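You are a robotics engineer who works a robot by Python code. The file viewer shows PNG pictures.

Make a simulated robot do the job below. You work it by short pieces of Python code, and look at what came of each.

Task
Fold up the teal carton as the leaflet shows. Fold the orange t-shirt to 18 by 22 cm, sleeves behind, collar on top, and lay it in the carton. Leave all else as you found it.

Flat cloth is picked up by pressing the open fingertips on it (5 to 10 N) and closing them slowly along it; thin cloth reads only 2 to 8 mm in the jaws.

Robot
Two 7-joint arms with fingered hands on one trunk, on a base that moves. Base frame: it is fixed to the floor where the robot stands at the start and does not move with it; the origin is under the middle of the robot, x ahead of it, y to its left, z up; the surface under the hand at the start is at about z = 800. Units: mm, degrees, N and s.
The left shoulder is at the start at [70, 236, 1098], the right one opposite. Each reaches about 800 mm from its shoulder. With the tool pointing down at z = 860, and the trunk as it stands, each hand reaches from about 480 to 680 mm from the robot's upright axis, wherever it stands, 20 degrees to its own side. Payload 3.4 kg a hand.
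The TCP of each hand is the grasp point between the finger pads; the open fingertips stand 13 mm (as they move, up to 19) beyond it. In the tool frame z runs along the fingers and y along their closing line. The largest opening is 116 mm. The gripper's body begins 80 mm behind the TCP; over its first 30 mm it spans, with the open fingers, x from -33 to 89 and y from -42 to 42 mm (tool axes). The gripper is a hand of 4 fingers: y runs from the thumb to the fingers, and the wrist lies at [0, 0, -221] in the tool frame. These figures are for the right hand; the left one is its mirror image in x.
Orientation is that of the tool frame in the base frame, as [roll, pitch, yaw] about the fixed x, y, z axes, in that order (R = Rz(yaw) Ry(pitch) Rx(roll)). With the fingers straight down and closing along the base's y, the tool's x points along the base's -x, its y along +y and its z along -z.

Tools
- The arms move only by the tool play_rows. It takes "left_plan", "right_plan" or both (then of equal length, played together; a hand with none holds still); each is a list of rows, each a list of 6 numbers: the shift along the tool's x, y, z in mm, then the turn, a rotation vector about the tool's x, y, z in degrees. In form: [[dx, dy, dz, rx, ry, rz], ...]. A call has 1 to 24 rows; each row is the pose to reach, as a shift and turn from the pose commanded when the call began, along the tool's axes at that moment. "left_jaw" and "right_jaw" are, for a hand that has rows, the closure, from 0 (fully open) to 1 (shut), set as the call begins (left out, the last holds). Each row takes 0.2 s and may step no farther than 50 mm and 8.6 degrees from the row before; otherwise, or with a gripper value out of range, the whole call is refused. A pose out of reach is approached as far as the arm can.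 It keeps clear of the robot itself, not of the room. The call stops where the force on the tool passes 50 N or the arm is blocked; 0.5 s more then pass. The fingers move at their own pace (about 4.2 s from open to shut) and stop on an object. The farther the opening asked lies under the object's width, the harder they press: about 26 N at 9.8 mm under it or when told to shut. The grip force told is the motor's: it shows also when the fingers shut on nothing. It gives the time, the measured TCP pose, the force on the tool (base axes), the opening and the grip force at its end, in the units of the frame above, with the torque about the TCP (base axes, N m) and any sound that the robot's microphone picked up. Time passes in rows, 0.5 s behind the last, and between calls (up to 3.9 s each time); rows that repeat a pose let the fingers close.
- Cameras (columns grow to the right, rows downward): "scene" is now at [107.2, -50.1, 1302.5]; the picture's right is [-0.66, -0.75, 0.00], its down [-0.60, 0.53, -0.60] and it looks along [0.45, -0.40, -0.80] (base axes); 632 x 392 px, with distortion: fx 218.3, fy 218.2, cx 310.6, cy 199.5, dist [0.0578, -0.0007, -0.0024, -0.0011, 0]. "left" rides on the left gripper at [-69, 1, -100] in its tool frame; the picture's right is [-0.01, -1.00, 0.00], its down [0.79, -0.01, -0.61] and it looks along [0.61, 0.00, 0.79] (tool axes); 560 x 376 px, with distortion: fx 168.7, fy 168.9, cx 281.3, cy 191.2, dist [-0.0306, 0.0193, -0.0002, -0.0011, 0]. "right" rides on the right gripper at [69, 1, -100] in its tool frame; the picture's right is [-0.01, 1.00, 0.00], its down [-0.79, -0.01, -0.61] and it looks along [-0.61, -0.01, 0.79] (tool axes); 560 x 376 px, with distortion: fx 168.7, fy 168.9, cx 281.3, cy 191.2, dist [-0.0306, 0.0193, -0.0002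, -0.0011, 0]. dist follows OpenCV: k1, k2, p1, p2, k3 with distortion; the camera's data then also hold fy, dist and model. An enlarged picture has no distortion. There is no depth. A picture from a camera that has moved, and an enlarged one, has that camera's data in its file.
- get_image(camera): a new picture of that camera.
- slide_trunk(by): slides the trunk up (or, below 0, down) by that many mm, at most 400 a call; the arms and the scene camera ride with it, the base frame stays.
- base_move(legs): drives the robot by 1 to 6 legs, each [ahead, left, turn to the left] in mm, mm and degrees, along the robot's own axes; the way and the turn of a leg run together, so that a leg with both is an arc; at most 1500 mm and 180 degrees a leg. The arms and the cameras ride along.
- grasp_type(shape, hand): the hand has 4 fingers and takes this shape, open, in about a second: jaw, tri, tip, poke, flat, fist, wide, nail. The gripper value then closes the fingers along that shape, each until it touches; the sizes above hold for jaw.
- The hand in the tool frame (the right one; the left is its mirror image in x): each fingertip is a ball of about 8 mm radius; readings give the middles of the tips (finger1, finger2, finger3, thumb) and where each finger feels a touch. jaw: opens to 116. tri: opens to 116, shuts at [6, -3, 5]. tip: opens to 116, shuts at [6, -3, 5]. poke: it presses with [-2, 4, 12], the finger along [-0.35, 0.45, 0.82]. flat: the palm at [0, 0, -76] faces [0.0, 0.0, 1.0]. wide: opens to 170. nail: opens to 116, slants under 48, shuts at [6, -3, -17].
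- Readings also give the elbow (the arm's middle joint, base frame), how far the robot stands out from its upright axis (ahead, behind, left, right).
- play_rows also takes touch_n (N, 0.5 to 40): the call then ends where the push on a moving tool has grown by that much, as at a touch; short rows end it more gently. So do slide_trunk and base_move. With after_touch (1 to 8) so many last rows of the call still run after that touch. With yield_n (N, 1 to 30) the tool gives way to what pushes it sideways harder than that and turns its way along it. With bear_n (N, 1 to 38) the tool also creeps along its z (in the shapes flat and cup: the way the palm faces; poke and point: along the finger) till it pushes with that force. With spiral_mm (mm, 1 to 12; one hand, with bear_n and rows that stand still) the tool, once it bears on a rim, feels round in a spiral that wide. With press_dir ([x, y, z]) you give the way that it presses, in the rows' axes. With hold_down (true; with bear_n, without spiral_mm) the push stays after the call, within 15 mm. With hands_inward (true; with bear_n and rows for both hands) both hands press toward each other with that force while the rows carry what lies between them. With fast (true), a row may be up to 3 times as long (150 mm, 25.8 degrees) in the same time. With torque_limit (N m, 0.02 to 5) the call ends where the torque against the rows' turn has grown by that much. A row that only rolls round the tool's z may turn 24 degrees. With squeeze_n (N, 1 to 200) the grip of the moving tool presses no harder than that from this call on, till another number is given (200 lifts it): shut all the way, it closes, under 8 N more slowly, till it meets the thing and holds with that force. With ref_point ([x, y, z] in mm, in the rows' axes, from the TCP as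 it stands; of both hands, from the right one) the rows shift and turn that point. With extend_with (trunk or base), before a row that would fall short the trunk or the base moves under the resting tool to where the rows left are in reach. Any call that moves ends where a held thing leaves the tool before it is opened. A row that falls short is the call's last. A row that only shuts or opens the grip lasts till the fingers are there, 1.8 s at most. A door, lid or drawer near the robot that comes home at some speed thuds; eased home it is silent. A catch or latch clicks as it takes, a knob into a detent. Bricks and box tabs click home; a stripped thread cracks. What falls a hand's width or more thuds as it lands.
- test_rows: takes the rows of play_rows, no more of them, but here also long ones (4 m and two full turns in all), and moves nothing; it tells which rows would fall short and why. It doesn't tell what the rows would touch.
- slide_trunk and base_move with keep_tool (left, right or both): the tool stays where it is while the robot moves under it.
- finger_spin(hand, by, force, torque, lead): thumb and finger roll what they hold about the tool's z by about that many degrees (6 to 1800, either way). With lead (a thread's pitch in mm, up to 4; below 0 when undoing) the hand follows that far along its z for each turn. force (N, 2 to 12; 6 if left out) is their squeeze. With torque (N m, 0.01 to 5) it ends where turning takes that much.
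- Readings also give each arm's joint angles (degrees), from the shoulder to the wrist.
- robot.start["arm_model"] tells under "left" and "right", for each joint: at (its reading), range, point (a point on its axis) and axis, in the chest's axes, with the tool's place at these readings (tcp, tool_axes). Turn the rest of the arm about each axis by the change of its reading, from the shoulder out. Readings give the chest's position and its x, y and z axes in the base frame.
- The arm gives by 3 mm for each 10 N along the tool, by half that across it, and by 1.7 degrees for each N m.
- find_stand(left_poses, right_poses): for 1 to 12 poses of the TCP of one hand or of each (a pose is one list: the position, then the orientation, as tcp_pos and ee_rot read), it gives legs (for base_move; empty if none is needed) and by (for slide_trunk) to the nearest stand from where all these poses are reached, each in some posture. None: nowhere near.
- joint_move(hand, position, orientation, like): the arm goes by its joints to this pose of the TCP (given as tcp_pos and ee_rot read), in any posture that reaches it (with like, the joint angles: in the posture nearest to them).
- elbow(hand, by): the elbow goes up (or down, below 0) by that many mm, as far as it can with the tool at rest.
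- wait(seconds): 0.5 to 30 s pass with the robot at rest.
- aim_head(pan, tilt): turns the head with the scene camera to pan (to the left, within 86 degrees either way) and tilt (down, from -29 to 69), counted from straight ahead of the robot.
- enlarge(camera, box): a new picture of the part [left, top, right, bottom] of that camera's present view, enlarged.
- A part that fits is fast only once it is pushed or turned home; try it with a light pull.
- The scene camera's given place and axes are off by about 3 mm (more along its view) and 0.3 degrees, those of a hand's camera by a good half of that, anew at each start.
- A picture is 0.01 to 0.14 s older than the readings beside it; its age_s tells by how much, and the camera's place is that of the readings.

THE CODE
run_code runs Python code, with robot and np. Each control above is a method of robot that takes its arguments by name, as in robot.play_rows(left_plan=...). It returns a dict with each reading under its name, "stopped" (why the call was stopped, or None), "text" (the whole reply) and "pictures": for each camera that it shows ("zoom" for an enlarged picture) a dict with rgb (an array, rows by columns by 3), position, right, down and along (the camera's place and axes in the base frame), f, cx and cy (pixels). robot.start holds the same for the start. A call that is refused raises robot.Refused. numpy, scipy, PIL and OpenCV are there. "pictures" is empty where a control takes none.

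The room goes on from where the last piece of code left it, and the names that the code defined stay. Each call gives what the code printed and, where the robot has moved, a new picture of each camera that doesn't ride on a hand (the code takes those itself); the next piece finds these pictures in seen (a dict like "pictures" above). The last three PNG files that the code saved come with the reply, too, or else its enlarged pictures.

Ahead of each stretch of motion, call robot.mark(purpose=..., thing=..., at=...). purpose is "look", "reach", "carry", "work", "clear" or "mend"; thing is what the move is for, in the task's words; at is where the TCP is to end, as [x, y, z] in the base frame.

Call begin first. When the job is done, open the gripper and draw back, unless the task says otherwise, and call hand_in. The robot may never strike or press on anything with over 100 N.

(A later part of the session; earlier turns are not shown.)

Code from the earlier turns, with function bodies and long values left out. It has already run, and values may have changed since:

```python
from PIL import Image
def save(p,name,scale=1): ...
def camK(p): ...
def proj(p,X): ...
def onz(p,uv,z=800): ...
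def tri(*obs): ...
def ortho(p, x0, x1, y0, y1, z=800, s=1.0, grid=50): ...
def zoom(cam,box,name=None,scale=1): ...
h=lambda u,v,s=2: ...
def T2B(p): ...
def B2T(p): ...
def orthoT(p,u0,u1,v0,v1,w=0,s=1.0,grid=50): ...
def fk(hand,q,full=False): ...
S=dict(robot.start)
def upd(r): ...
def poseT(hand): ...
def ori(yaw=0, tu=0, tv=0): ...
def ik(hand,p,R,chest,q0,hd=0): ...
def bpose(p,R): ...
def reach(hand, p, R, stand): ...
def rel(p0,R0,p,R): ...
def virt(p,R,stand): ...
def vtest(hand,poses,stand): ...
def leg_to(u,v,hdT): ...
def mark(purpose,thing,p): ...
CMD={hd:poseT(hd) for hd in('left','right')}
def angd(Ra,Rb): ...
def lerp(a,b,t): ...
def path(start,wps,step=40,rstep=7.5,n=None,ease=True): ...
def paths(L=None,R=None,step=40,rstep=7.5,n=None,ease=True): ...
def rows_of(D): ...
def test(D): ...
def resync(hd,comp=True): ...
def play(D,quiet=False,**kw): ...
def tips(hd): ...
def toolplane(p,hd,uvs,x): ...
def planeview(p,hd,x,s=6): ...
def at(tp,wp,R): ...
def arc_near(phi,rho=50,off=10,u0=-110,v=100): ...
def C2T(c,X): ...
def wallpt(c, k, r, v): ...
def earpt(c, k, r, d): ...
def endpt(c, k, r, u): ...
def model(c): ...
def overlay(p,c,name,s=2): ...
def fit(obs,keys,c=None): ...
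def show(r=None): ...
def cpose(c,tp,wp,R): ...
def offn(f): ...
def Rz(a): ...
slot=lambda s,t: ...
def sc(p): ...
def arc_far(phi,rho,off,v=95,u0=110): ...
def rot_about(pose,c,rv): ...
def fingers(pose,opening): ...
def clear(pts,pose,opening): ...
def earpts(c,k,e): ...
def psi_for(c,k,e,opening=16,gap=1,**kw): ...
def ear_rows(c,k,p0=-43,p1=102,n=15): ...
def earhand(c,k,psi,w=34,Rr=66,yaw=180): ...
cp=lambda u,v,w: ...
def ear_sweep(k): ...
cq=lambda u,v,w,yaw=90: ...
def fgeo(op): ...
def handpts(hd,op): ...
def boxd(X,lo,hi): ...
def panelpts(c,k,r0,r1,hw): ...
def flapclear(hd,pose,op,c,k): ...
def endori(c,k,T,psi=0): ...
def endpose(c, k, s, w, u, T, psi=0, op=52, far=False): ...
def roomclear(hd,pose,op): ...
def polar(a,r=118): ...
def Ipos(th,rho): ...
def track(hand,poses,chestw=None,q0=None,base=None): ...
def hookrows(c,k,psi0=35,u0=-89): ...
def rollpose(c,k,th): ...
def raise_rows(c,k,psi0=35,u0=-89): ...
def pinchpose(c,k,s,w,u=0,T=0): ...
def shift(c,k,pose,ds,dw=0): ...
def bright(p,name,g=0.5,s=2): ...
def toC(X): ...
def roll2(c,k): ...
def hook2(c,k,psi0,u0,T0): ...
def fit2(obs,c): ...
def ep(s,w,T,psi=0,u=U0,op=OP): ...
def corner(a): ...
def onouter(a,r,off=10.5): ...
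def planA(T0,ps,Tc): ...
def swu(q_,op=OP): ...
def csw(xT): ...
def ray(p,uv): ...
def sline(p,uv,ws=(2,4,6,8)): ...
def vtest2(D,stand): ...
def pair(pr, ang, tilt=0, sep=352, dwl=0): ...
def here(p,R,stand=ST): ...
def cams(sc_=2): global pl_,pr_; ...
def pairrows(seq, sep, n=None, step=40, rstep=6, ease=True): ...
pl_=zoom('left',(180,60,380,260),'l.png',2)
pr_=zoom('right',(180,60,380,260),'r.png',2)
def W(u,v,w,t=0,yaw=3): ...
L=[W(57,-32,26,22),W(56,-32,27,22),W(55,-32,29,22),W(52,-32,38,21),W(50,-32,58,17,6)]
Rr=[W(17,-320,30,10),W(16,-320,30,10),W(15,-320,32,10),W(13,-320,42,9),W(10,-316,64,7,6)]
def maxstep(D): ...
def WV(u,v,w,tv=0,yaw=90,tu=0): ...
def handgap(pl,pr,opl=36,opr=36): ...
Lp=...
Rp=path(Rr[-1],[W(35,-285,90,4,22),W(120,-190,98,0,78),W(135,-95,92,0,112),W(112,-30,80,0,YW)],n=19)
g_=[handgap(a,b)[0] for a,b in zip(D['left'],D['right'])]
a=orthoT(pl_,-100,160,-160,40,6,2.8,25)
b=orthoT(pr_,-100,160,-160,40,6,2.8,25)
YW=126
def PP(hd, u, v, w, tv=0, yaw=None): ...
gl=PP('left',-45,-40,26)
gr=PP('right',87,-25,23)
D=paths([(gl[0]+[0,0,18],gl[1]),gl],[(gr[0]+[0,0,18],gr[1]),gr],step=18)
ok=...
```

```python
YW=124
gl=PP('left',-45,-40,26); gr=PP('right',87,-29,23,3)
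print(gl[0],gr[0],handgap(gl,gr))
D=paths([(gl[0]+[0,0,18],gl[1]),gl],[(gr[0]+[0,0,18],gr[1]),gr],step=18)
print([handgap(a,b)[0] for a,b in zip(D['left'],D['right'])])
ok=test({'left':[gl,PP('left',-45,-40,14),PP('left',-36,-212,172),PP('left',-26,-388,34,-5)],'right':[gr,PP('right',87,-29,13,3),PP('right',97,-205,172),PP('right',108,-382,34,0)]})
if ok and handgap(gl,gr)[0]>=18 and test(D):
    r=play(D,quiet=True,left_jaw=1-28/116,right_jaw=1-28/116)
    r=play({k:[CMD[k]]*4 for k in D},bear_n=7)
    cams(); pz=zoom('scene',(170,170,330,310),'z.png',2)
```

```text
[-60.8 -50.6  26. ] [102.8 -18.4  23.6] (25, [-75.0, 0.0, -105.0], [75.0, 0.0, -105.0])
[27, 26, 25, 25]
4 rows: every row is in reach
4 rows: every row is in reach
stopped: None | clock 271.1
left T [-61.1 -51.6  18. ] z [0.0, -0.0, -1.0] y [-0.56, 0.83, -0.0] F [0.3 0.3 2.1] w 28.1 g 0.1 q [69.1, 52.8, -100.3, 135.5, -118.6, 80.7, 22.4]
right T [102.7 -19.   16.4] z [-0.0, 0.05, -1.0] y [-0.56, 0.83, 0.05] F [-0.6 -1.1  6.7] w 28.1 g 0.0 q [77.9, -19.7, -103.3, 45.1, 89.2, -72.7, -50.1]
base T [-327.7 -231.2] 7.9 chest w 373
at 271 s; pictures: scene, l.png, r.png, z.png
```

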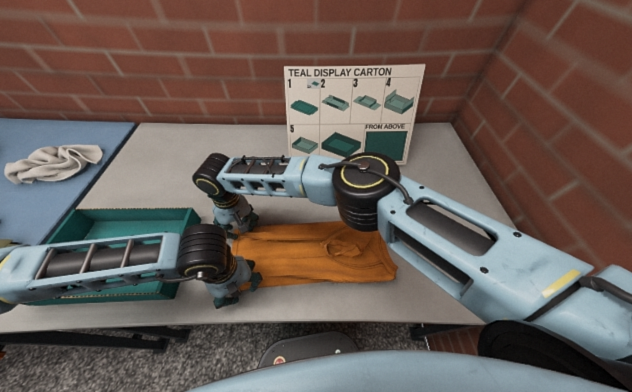

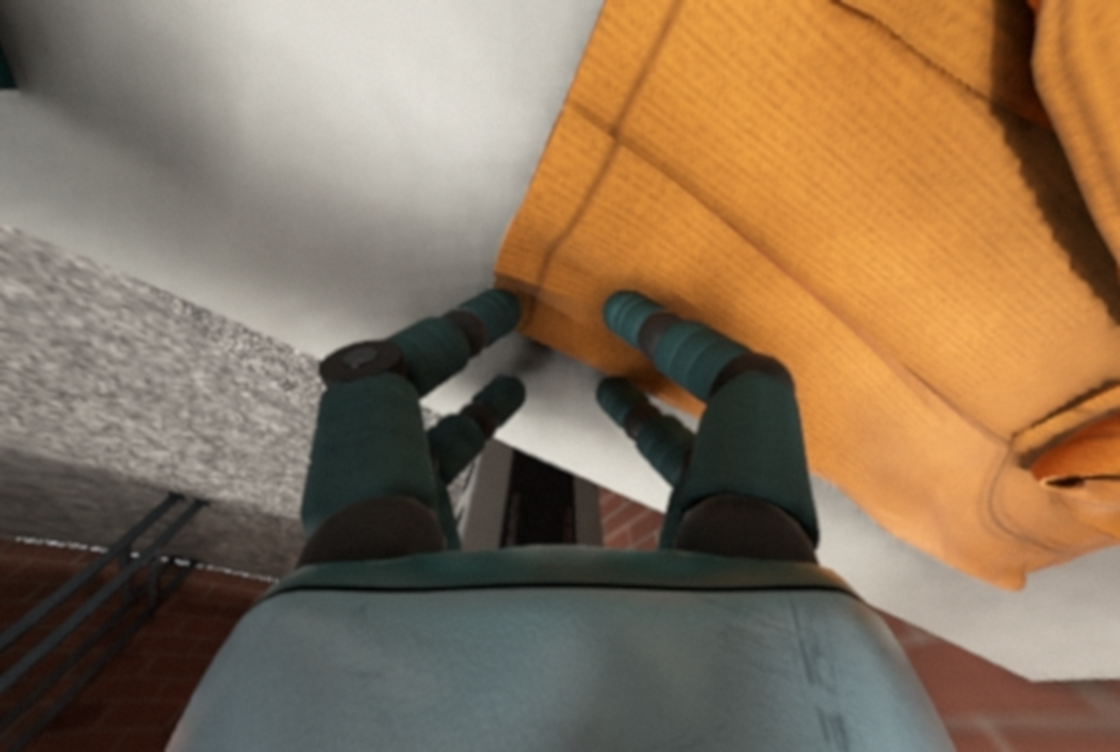

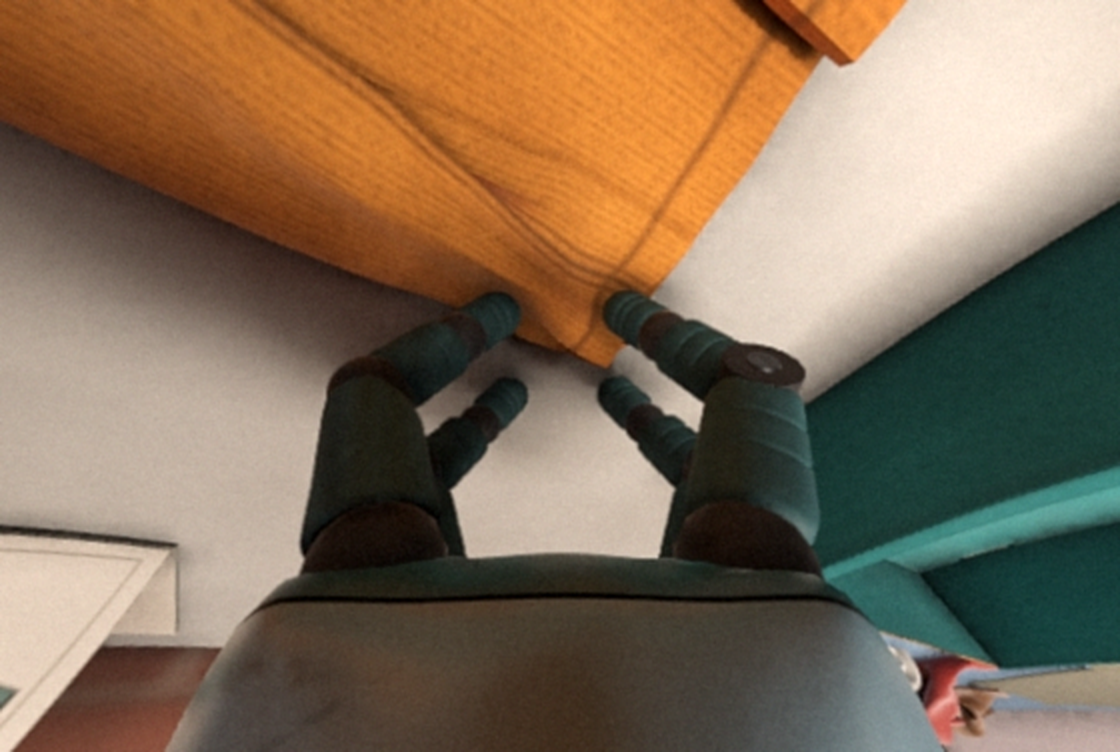

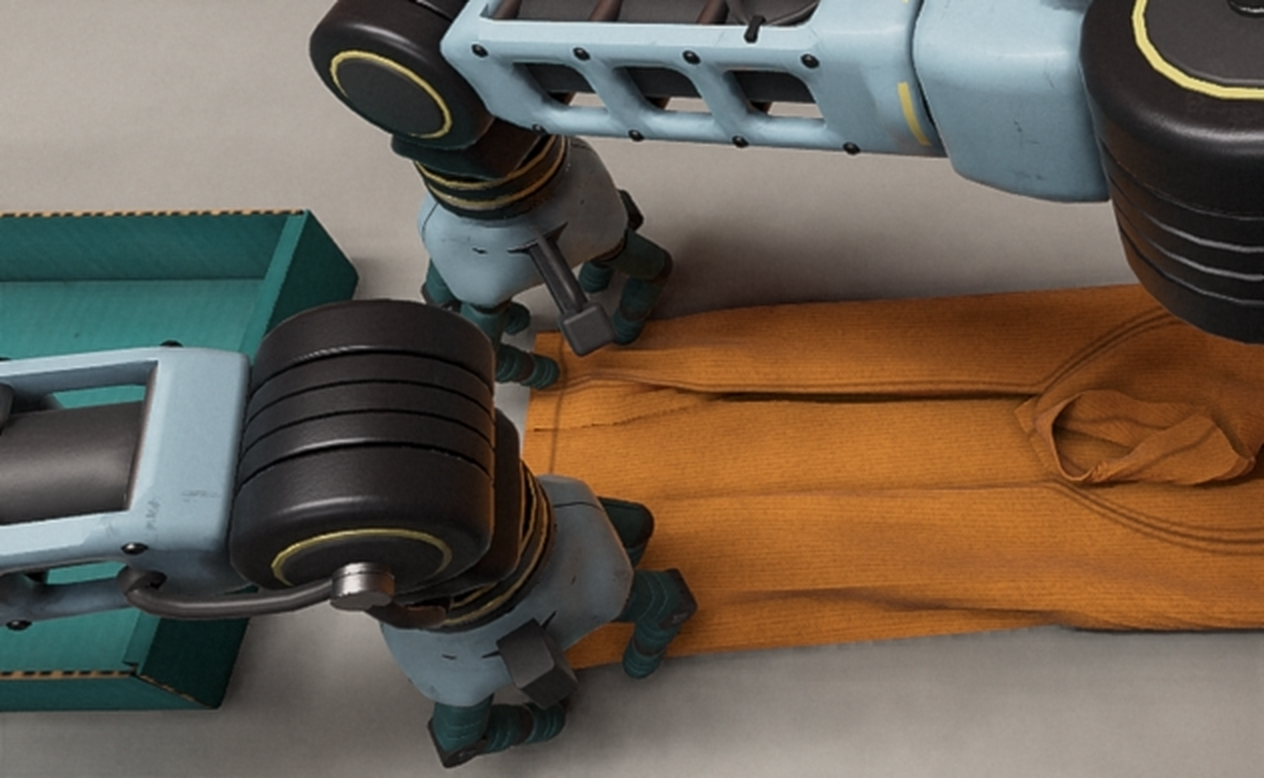

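```python
mark('work','hem of the orange t-shirt',CMD['right'][0])
D={'left':[(CMD['left'][0]+[0,0,-2.0],CMD['left'][1])]*6,'right':[CMD['right']]*6}
r=play(D,bear_n=7,left_jaw=1,right_jaw=1)
print(S['left_fingertips'],S['right_fingertips'])
pl_=zoom('left',(180,60,380,260),'l.png',2); pr_=zoom('right',(180,60,380,260),'r.png',2)
pz=zoom('scene',(190,150,470,330)); Image.fromarray(orthoT(sc(pz),-140,340,-500,80,6,2,50)).save('a.png')
```

```text
stopped: None | clock 272.9
left T [-61.6 -51.1  16.9] z [0.01, -0.0, -1.0] y [-0.56, 0.83, -0.01] F [0.  0.9 7. ] w 0.1 g 25.8 q [69.0, 52.9, -100.4, 135.6, -119.1, 80.7, 22.4]
right T [102.1 -18.7  16.6] z [-0.0, 0.05, -1.0] y [-0.56, 0.83, 0.05] F [-1.4 -1.4  7.7] w 0.0 g 26.1 q [77.8, -19.7, -103.2, 45.1, 89.3, -72.7, -50.3]
base T [-327.9 -231.1] 7.9 chest w 373
[[-19.6, 5.0, 5.0], [19.2, 4.8, 4.4], [18.8, -5.2, 4.8], [-19.6, -11.0, 4.1]] [[18.9, 13.1, 3.8], [-19.6, 5.2, 6.5], [-18.9, -4.7, 5.6], [19.1, -4.2, 4.2]]
at 273 s; pictures: scene, l.png, r.png, a.png
```

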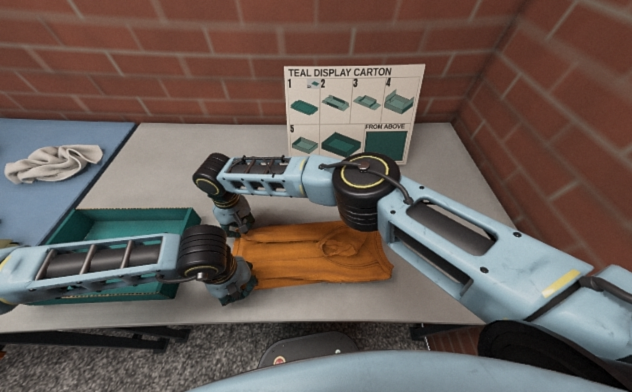

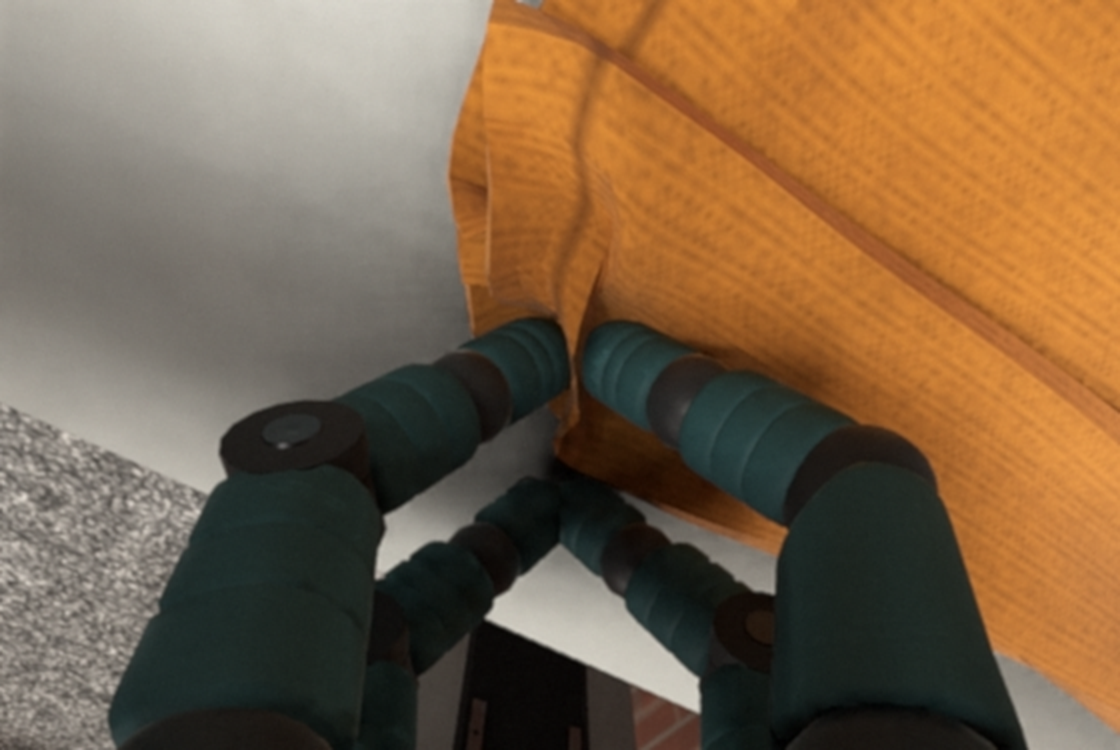

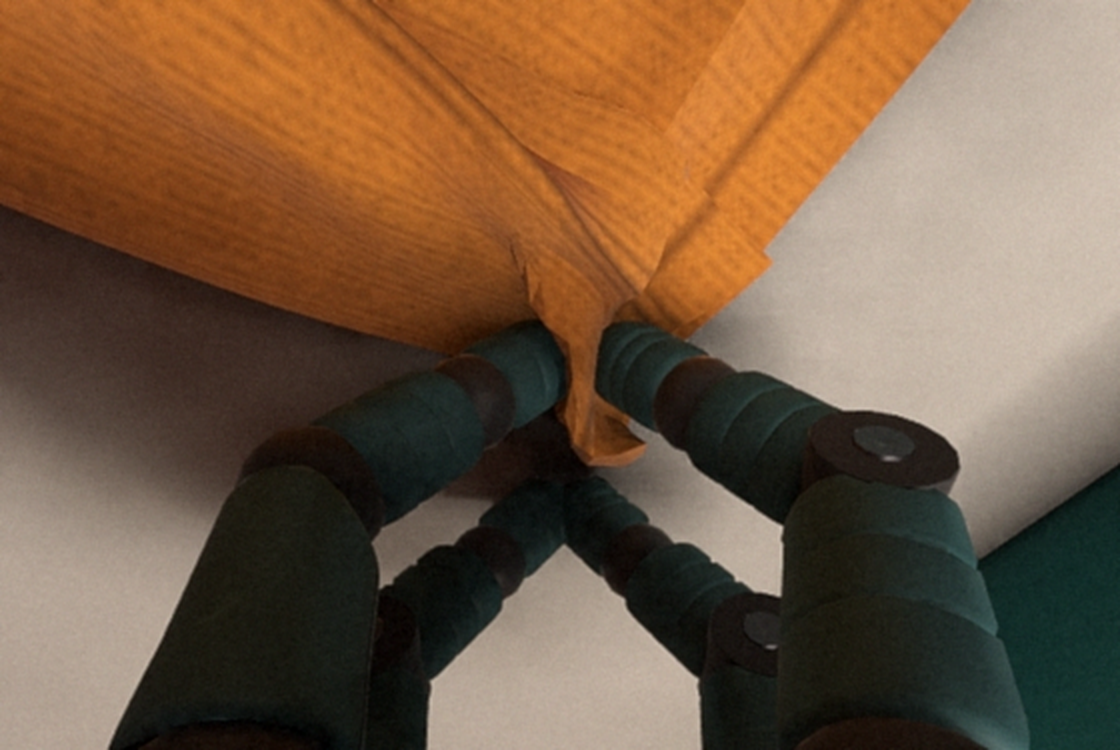

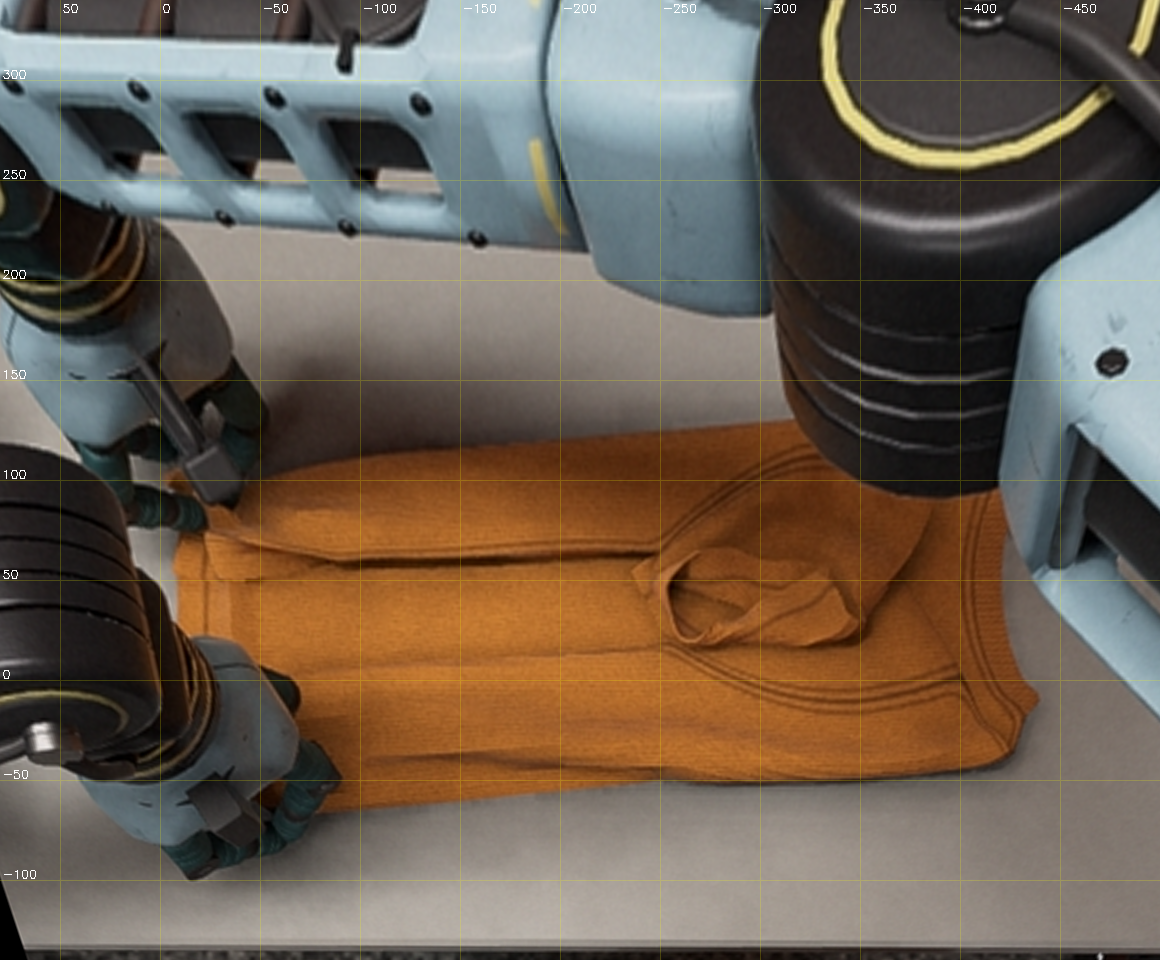

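```python
Lw=[PP('left',-45,-42,30),PP('left',-44,-60,56),PP('left',-40,-130,118),PP('left',-35,-208,172)]
Rw=[PP('right',87,-31,30,3),PP('right',88,-50,57,3),PP('right',92,-122,120,2),PP('right',97,-202,174,0)]
D=paths(Lw,Rw,n=13)
g_=[handgap(a,b,0,0)[0] for a,b in zip(D['left'],D['right'])]; print(g_)
if min(g_)>15 and test(D):
    mark('work','orange t-shirt',PP('right',108,-373,34)[0])
    r=play(D); cams(); pz=zoom('scene',(220,130,440,310),'z.png',2)
```

```text
[25, 25, 25, 25, 25, 25, 26, 25, 25, 25, 25, 25, 25]
13 rows: every row is in reach
stopped: None | clock 276.4
left T [ -50.4 -218.5  171.9] z [0.0, -0.0, -1.0] y [-0.56, 0.83, -0.0] F [-0.2 -0.5 -0.4] w 0.2 g 25.7 q [83.9, 12.8, -81.7, 121.4, -91.7, 99.0, 44.2]
right T [ 113.2 -192.1  173.8] z [0.0, 0.0, -1.0] y [-0.56, 0.83, 0.0] F [-0.2 -0.8 -0.8] w 0.0 g 26.5 q [97.7, 20.9, -94.4, 96.0, 96.8, -87.3, -41.7]
base T [-327.8 -231.1] 7.9 chest w 372
at 276 s; pictures: scene, l.png, r.png, z.png
```

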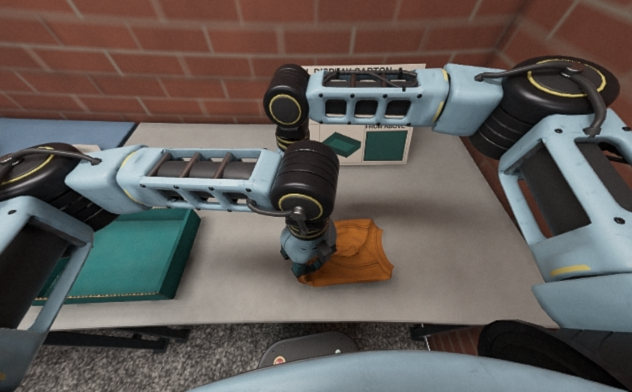

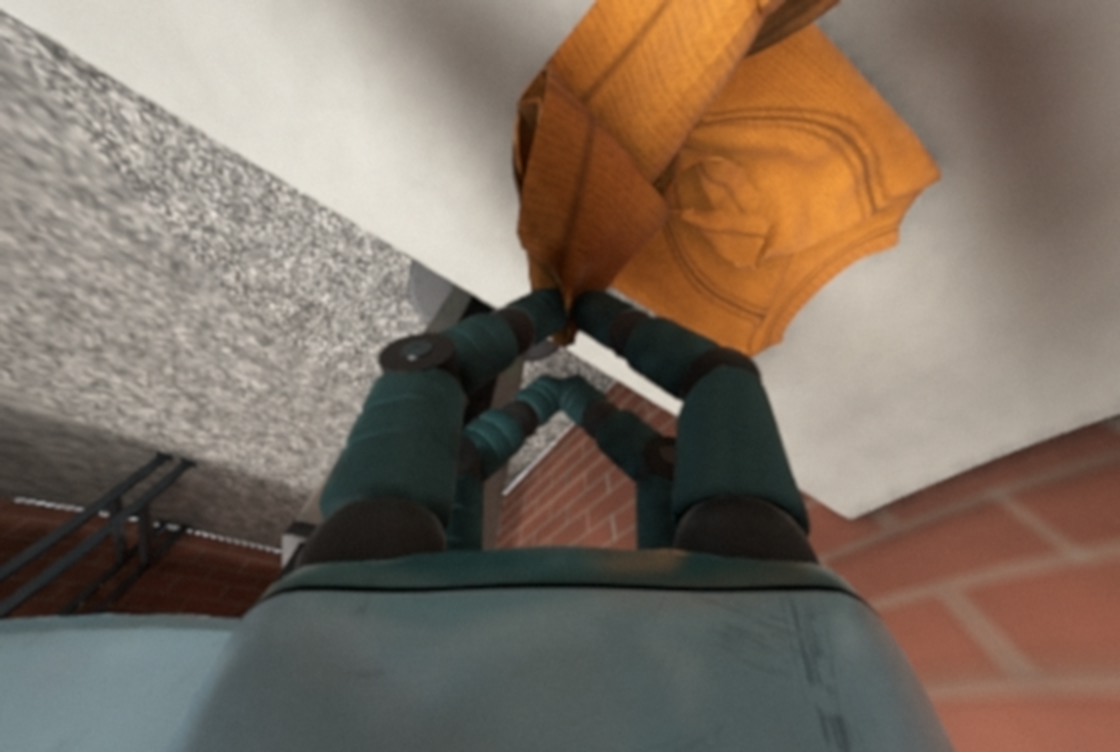

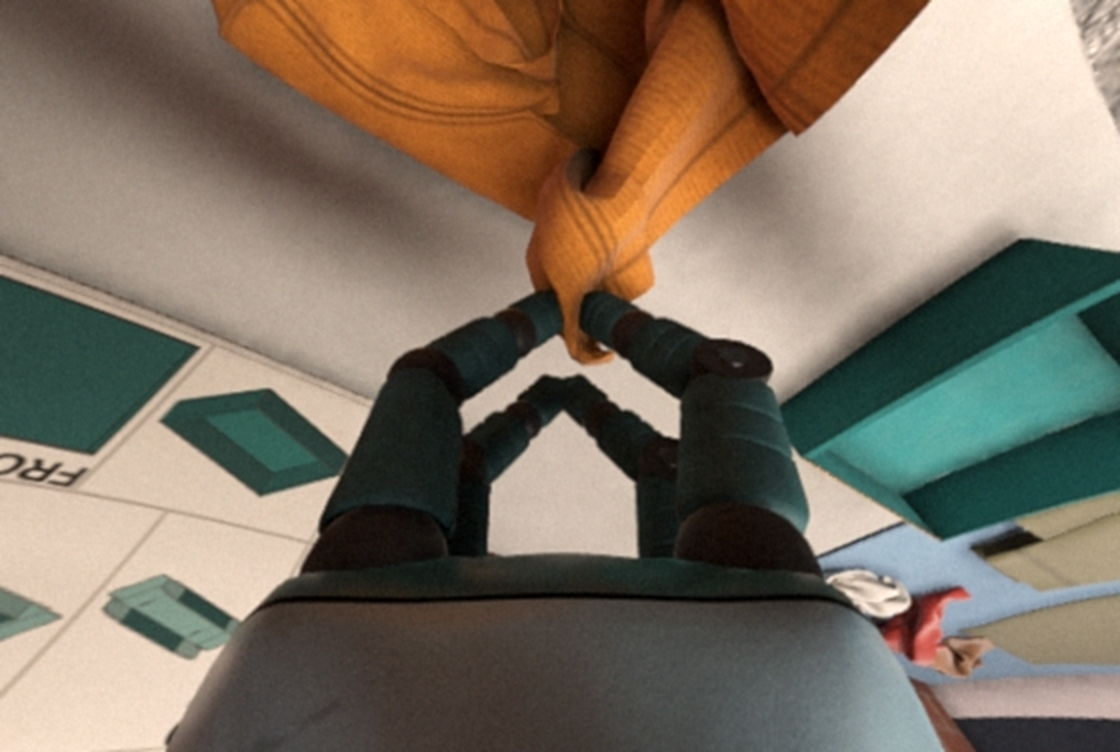

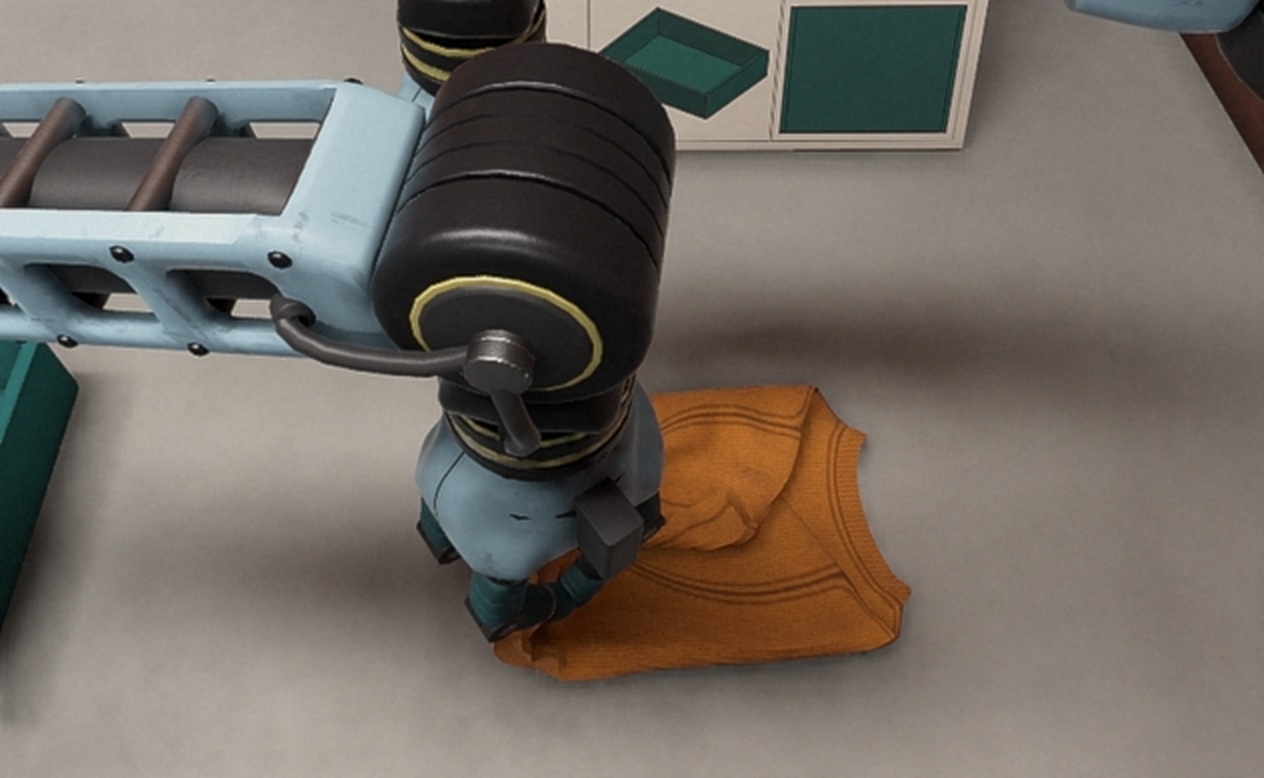

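```python
Lw=[PP('left',-36,-255,155),PP('left',-35,-300,122),PP('left',-34,-345,74,-3),PP('left',-33,-362,50,-4)]
Rw=[PP('right',103,-250,157),PP('right',108,-297,124),PP('right',111,-342,76),PP('right',112,-359,52)]
D=paths(Lw,Rw,n=11)
g_=[handgap(a,b,0,0)[0] for a,b in zip(D['left'],D['right'])]; print(g_)
if min(g_)>15 and test(D):
    r=play(D); cams(); pz=zoom('scene',(260,170,440,310),'z.png',2)
```

```text
[26, 28, 30, 31, 32, 34, 36, 37, 39, 40, 41]
11 rows: every row is in reach
stopped: None | clock 280.0
left T [ -48.2 -372.6   51. ] z [0.0, -0.07, -1.0] y [-0.56, 0.83, -0.06] F [0.  0.4 0. ] w 0.2 g 25.6 q [73.8, -15.2, -97.8, 89.0, -106.5, 82.4, 41.9]
right T [ 128.2 -348.7   52.3] z [0.0, -0.0, -1.0] y [-0.56, 0.83, -0.0] F [-0.5 -0.1 -0.8] w 0.0 g 26.3 q [87.7, 48.0, -105.2, 108.6, 82.9, -74.6, -54.4]
base T [-327.7 -231.2] 7.9 chest w 374
at 280 s; pictures: scene, l.png, r.png, z.png
```

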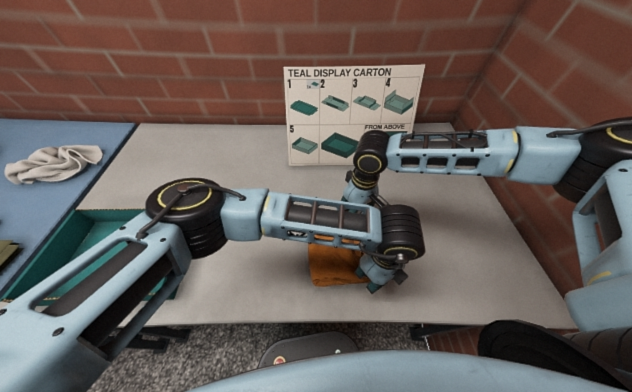

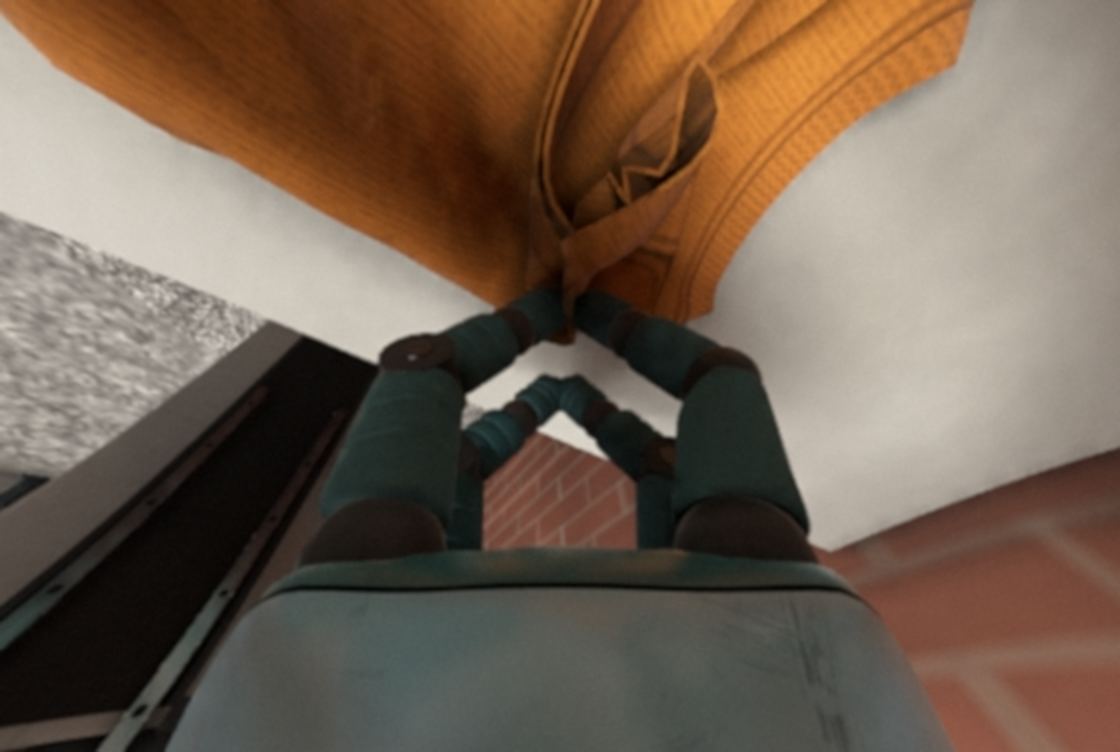

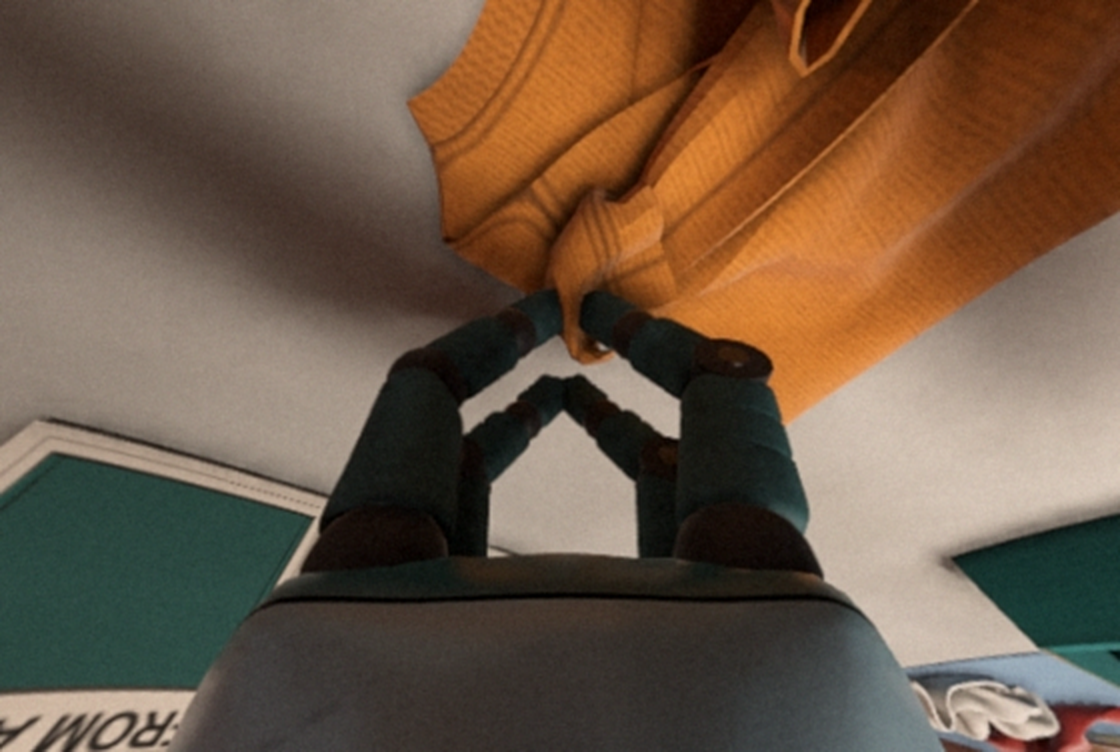

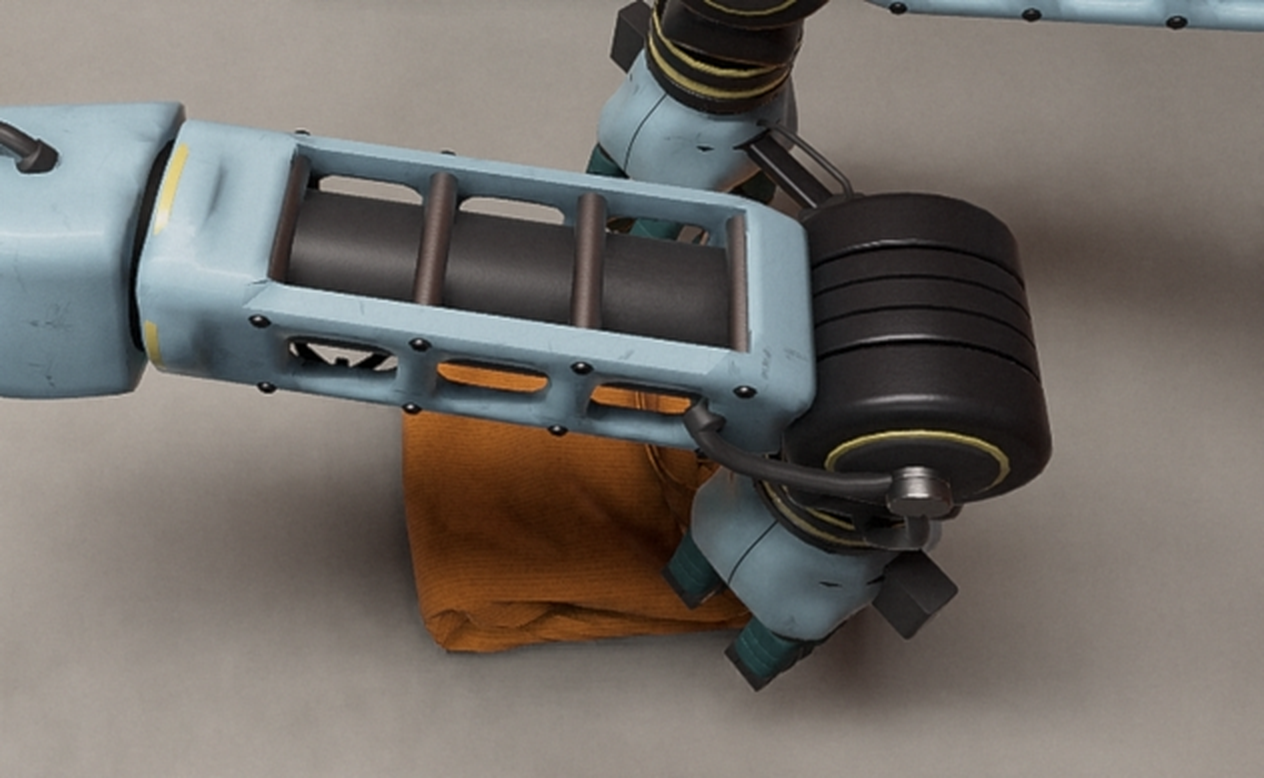

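```python
a=orthoT(sc(pz),-100,170,-480,-170,10,1.9,25); b=orthoT(pl_,-100,170,-480,-170,6,1.9,25); c=orthoT(pr_,-100,170,-480,-170,6,1.9,25)
Image.fromarray(np.concatenate([np.concatenate([a,b],1),np.concatenate([c,c*0],1)],0)).save('a.png')
print([B2T(onz(pl_,h(*uv),803)[0]).round().tolist() for uv in((712,314),(957,66))],B2T(onz(pr_,h(408,103),803)[0]).round())
```

```text
[[-10.0, -440.0, 3.0], [94.0, -437.0, 3.0]] [  96. -434.    3.]
at 280 s; pictures: a.png
```

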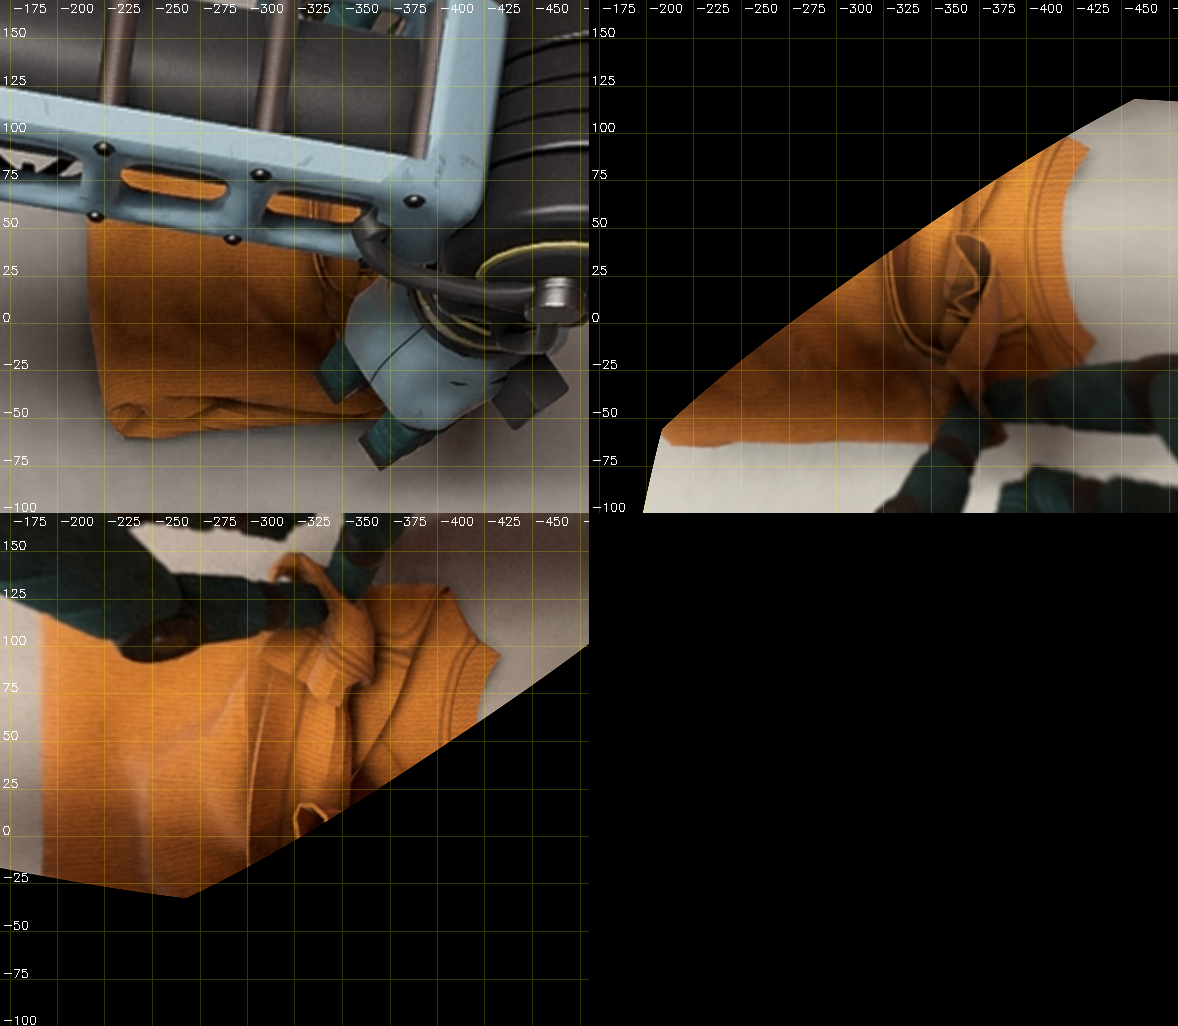

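```python
D=paths([PP('left',-33,-374,44,-5),PP('left',-32,-380,35,-5)],[PP('right',112,-373,45),PP('right',113,-381,36)],n=3)
Lr=[PP('left',-32,-380,35,-5),PP('left',-32,-381,36,-5),PP('left',-32,-382,39,-5),PP('left',-32,-383,50,-5),PP('left',-30,-378,70,-4),PP('left',-24,-355,90,-2),PP('left',-16,-315,102,0),PP('left',-10,-275,106,0),PP('left',-6,-245,106,0)]
Rr=[PP('right',113,-382,36),PP('right',113,-384,37),PP('right',113,-387,40),PP('right',113,-392,51),PP('right',113,-398,71),PP('right',113,-402,88),PP('right',113,-404,98),PP('right',113,-405,103),PP('right',113,-405,105)]
D2={'left':Lr,'right':Rr}
print([handgap(a,b,30,30)[0] for a,b in zip(D['left']+Lr,D['right']+Rr)])
if test({k:D[k]+D2[k] for k in D}):
    r=play(D,quiet=True)
    mark('clear','orange t-shirt',Rr[-1][0])
    r=play(D2,left_jaw=1-30/116,right_jaw=1-30/116); cams(); pz=zoom('scene',(280,190,420,300),'z.png',2)
```

```text
[42, 44, 46, 46, 46, 47, 48, 49, 48, 50, 65, 81]
12 rows: every row is in reach
stopped: None | clock 284.4
left T [ -22.  -255.7  106.5] z [0.0, -0.0, -1.0] y [-0.56, 0.83, -0.0] F [-0.3 -0.6 -0.3] w 30.8 g 0.2 q [79.7, 6.3, -90.7, 109.5, -100.5, 91.6, 39.2]
right T [ 129.3 -394.3  104.7] z [0.0, -0.0, -1.0] y [-0.56, 0.83, -0.0] F [-0.5 -0.7 -0.6] w 31.7 g 0.2 q [94.0, 58.0, -103.0, 113.8, 87.9, -80.4, -60.5]
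base T [-327.7 -231.2] 7.9 chest w 374
at 284 s; pictures: scene, l.png, r.png, z.png
```

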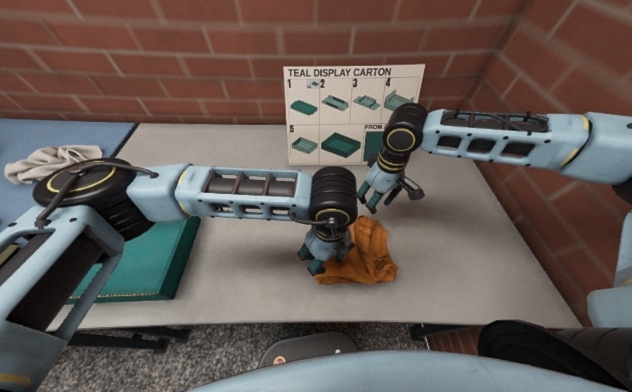

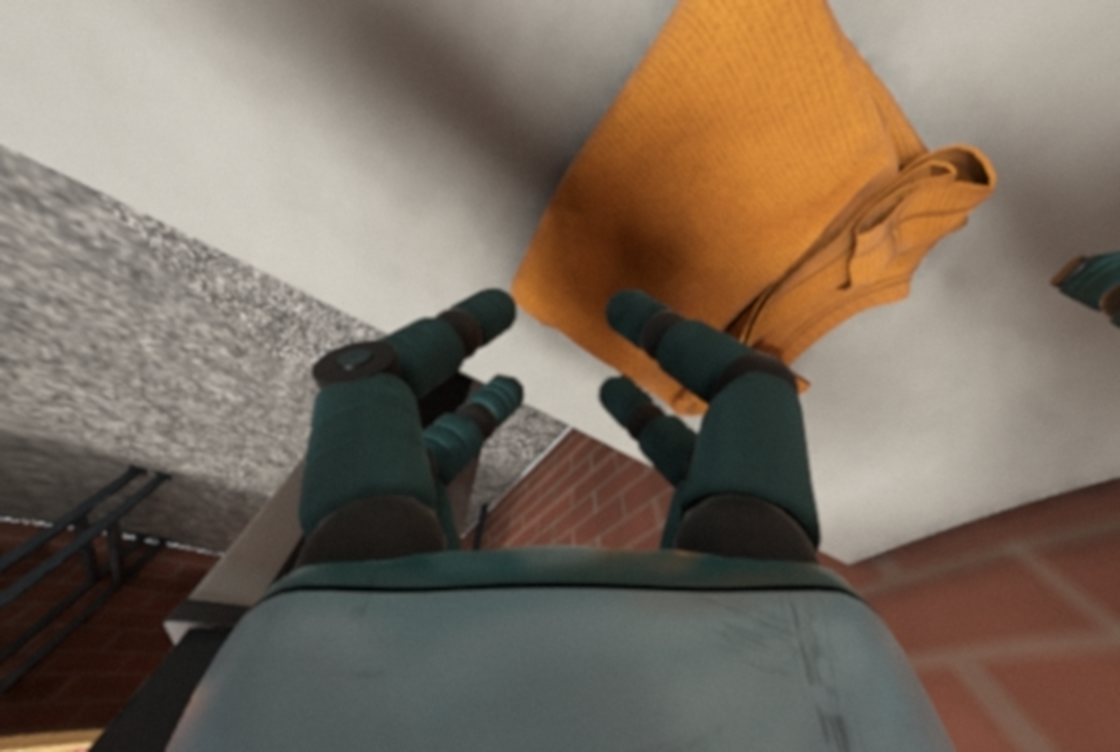

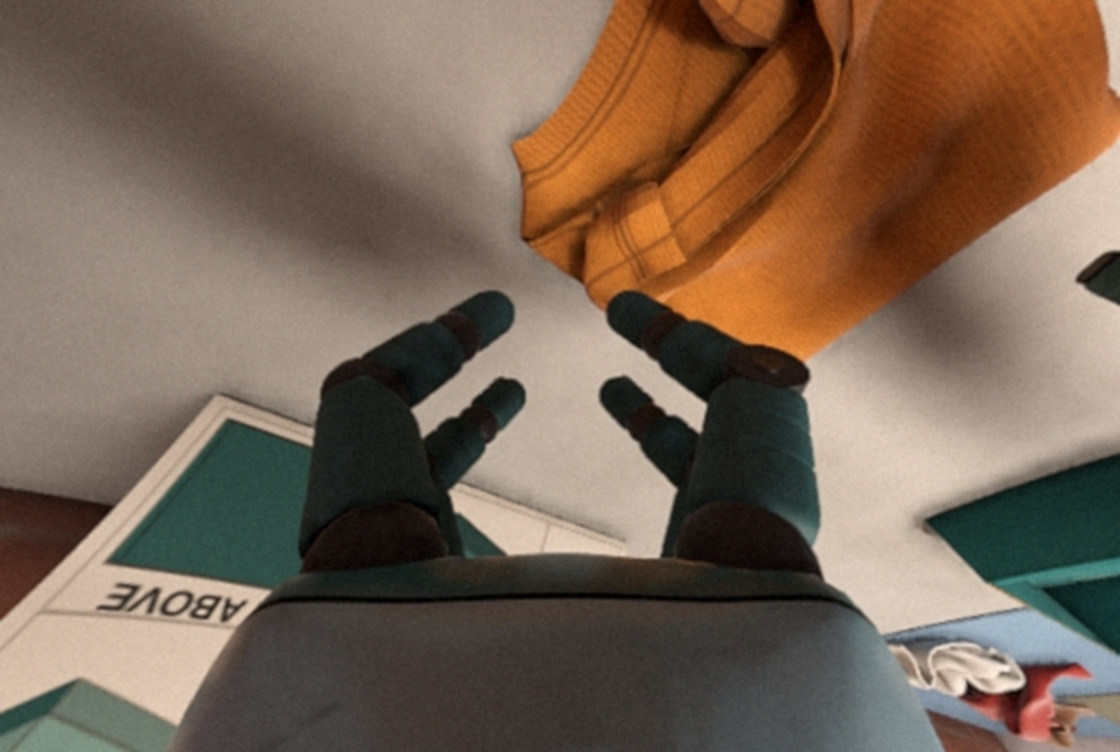

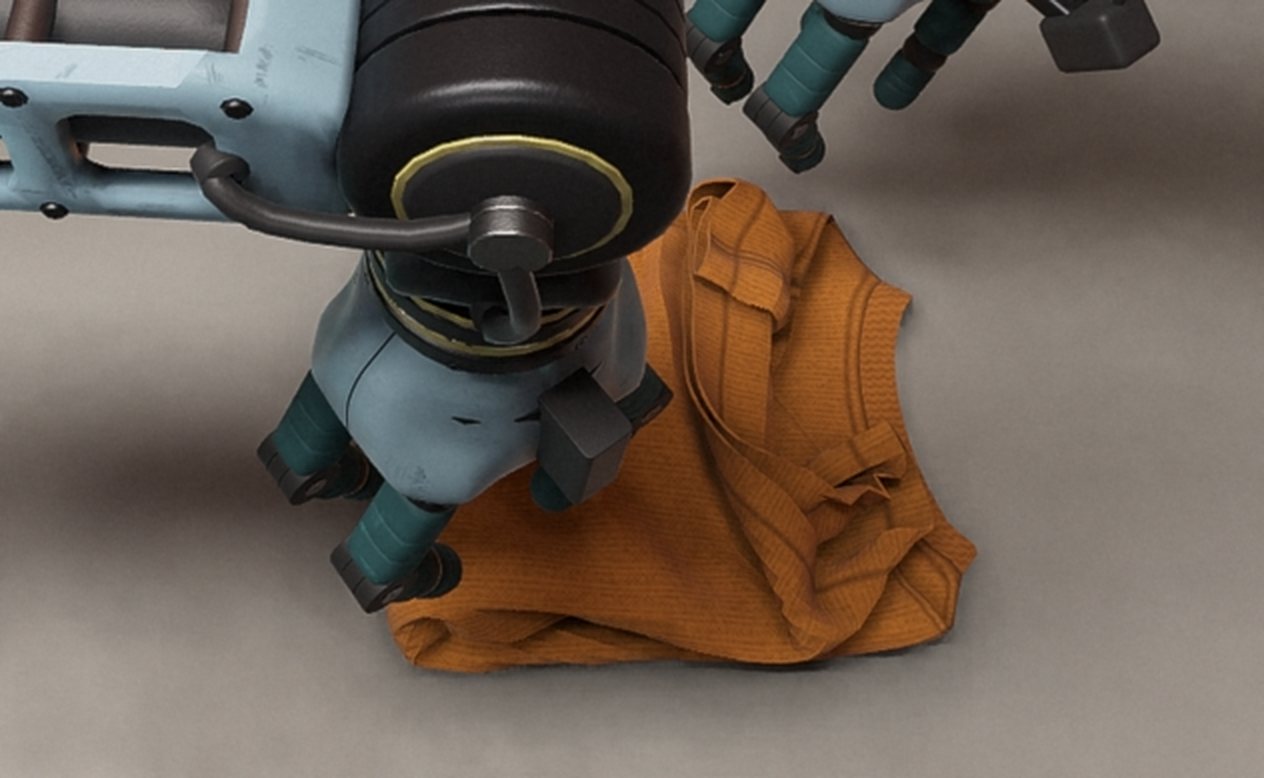

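```python
rows_=[]
for w_ in (25,45):
    rows_.append(np.concatenate([orthoT(q_,-90,170,-450,-200,w_,1.65,25) for q_ in (sc(pz),pl_,pr_)],1))
Image.fromarray(np.concatenate(rows_,0)).save('a.png')
p1=zoom('right',(250,0,450,170),'b.png',2)
p2=zoom('left',(330,40,520,220),'c.png',2)
```

```text
at 284 s; pictures: a.png, b.png, c.png
```

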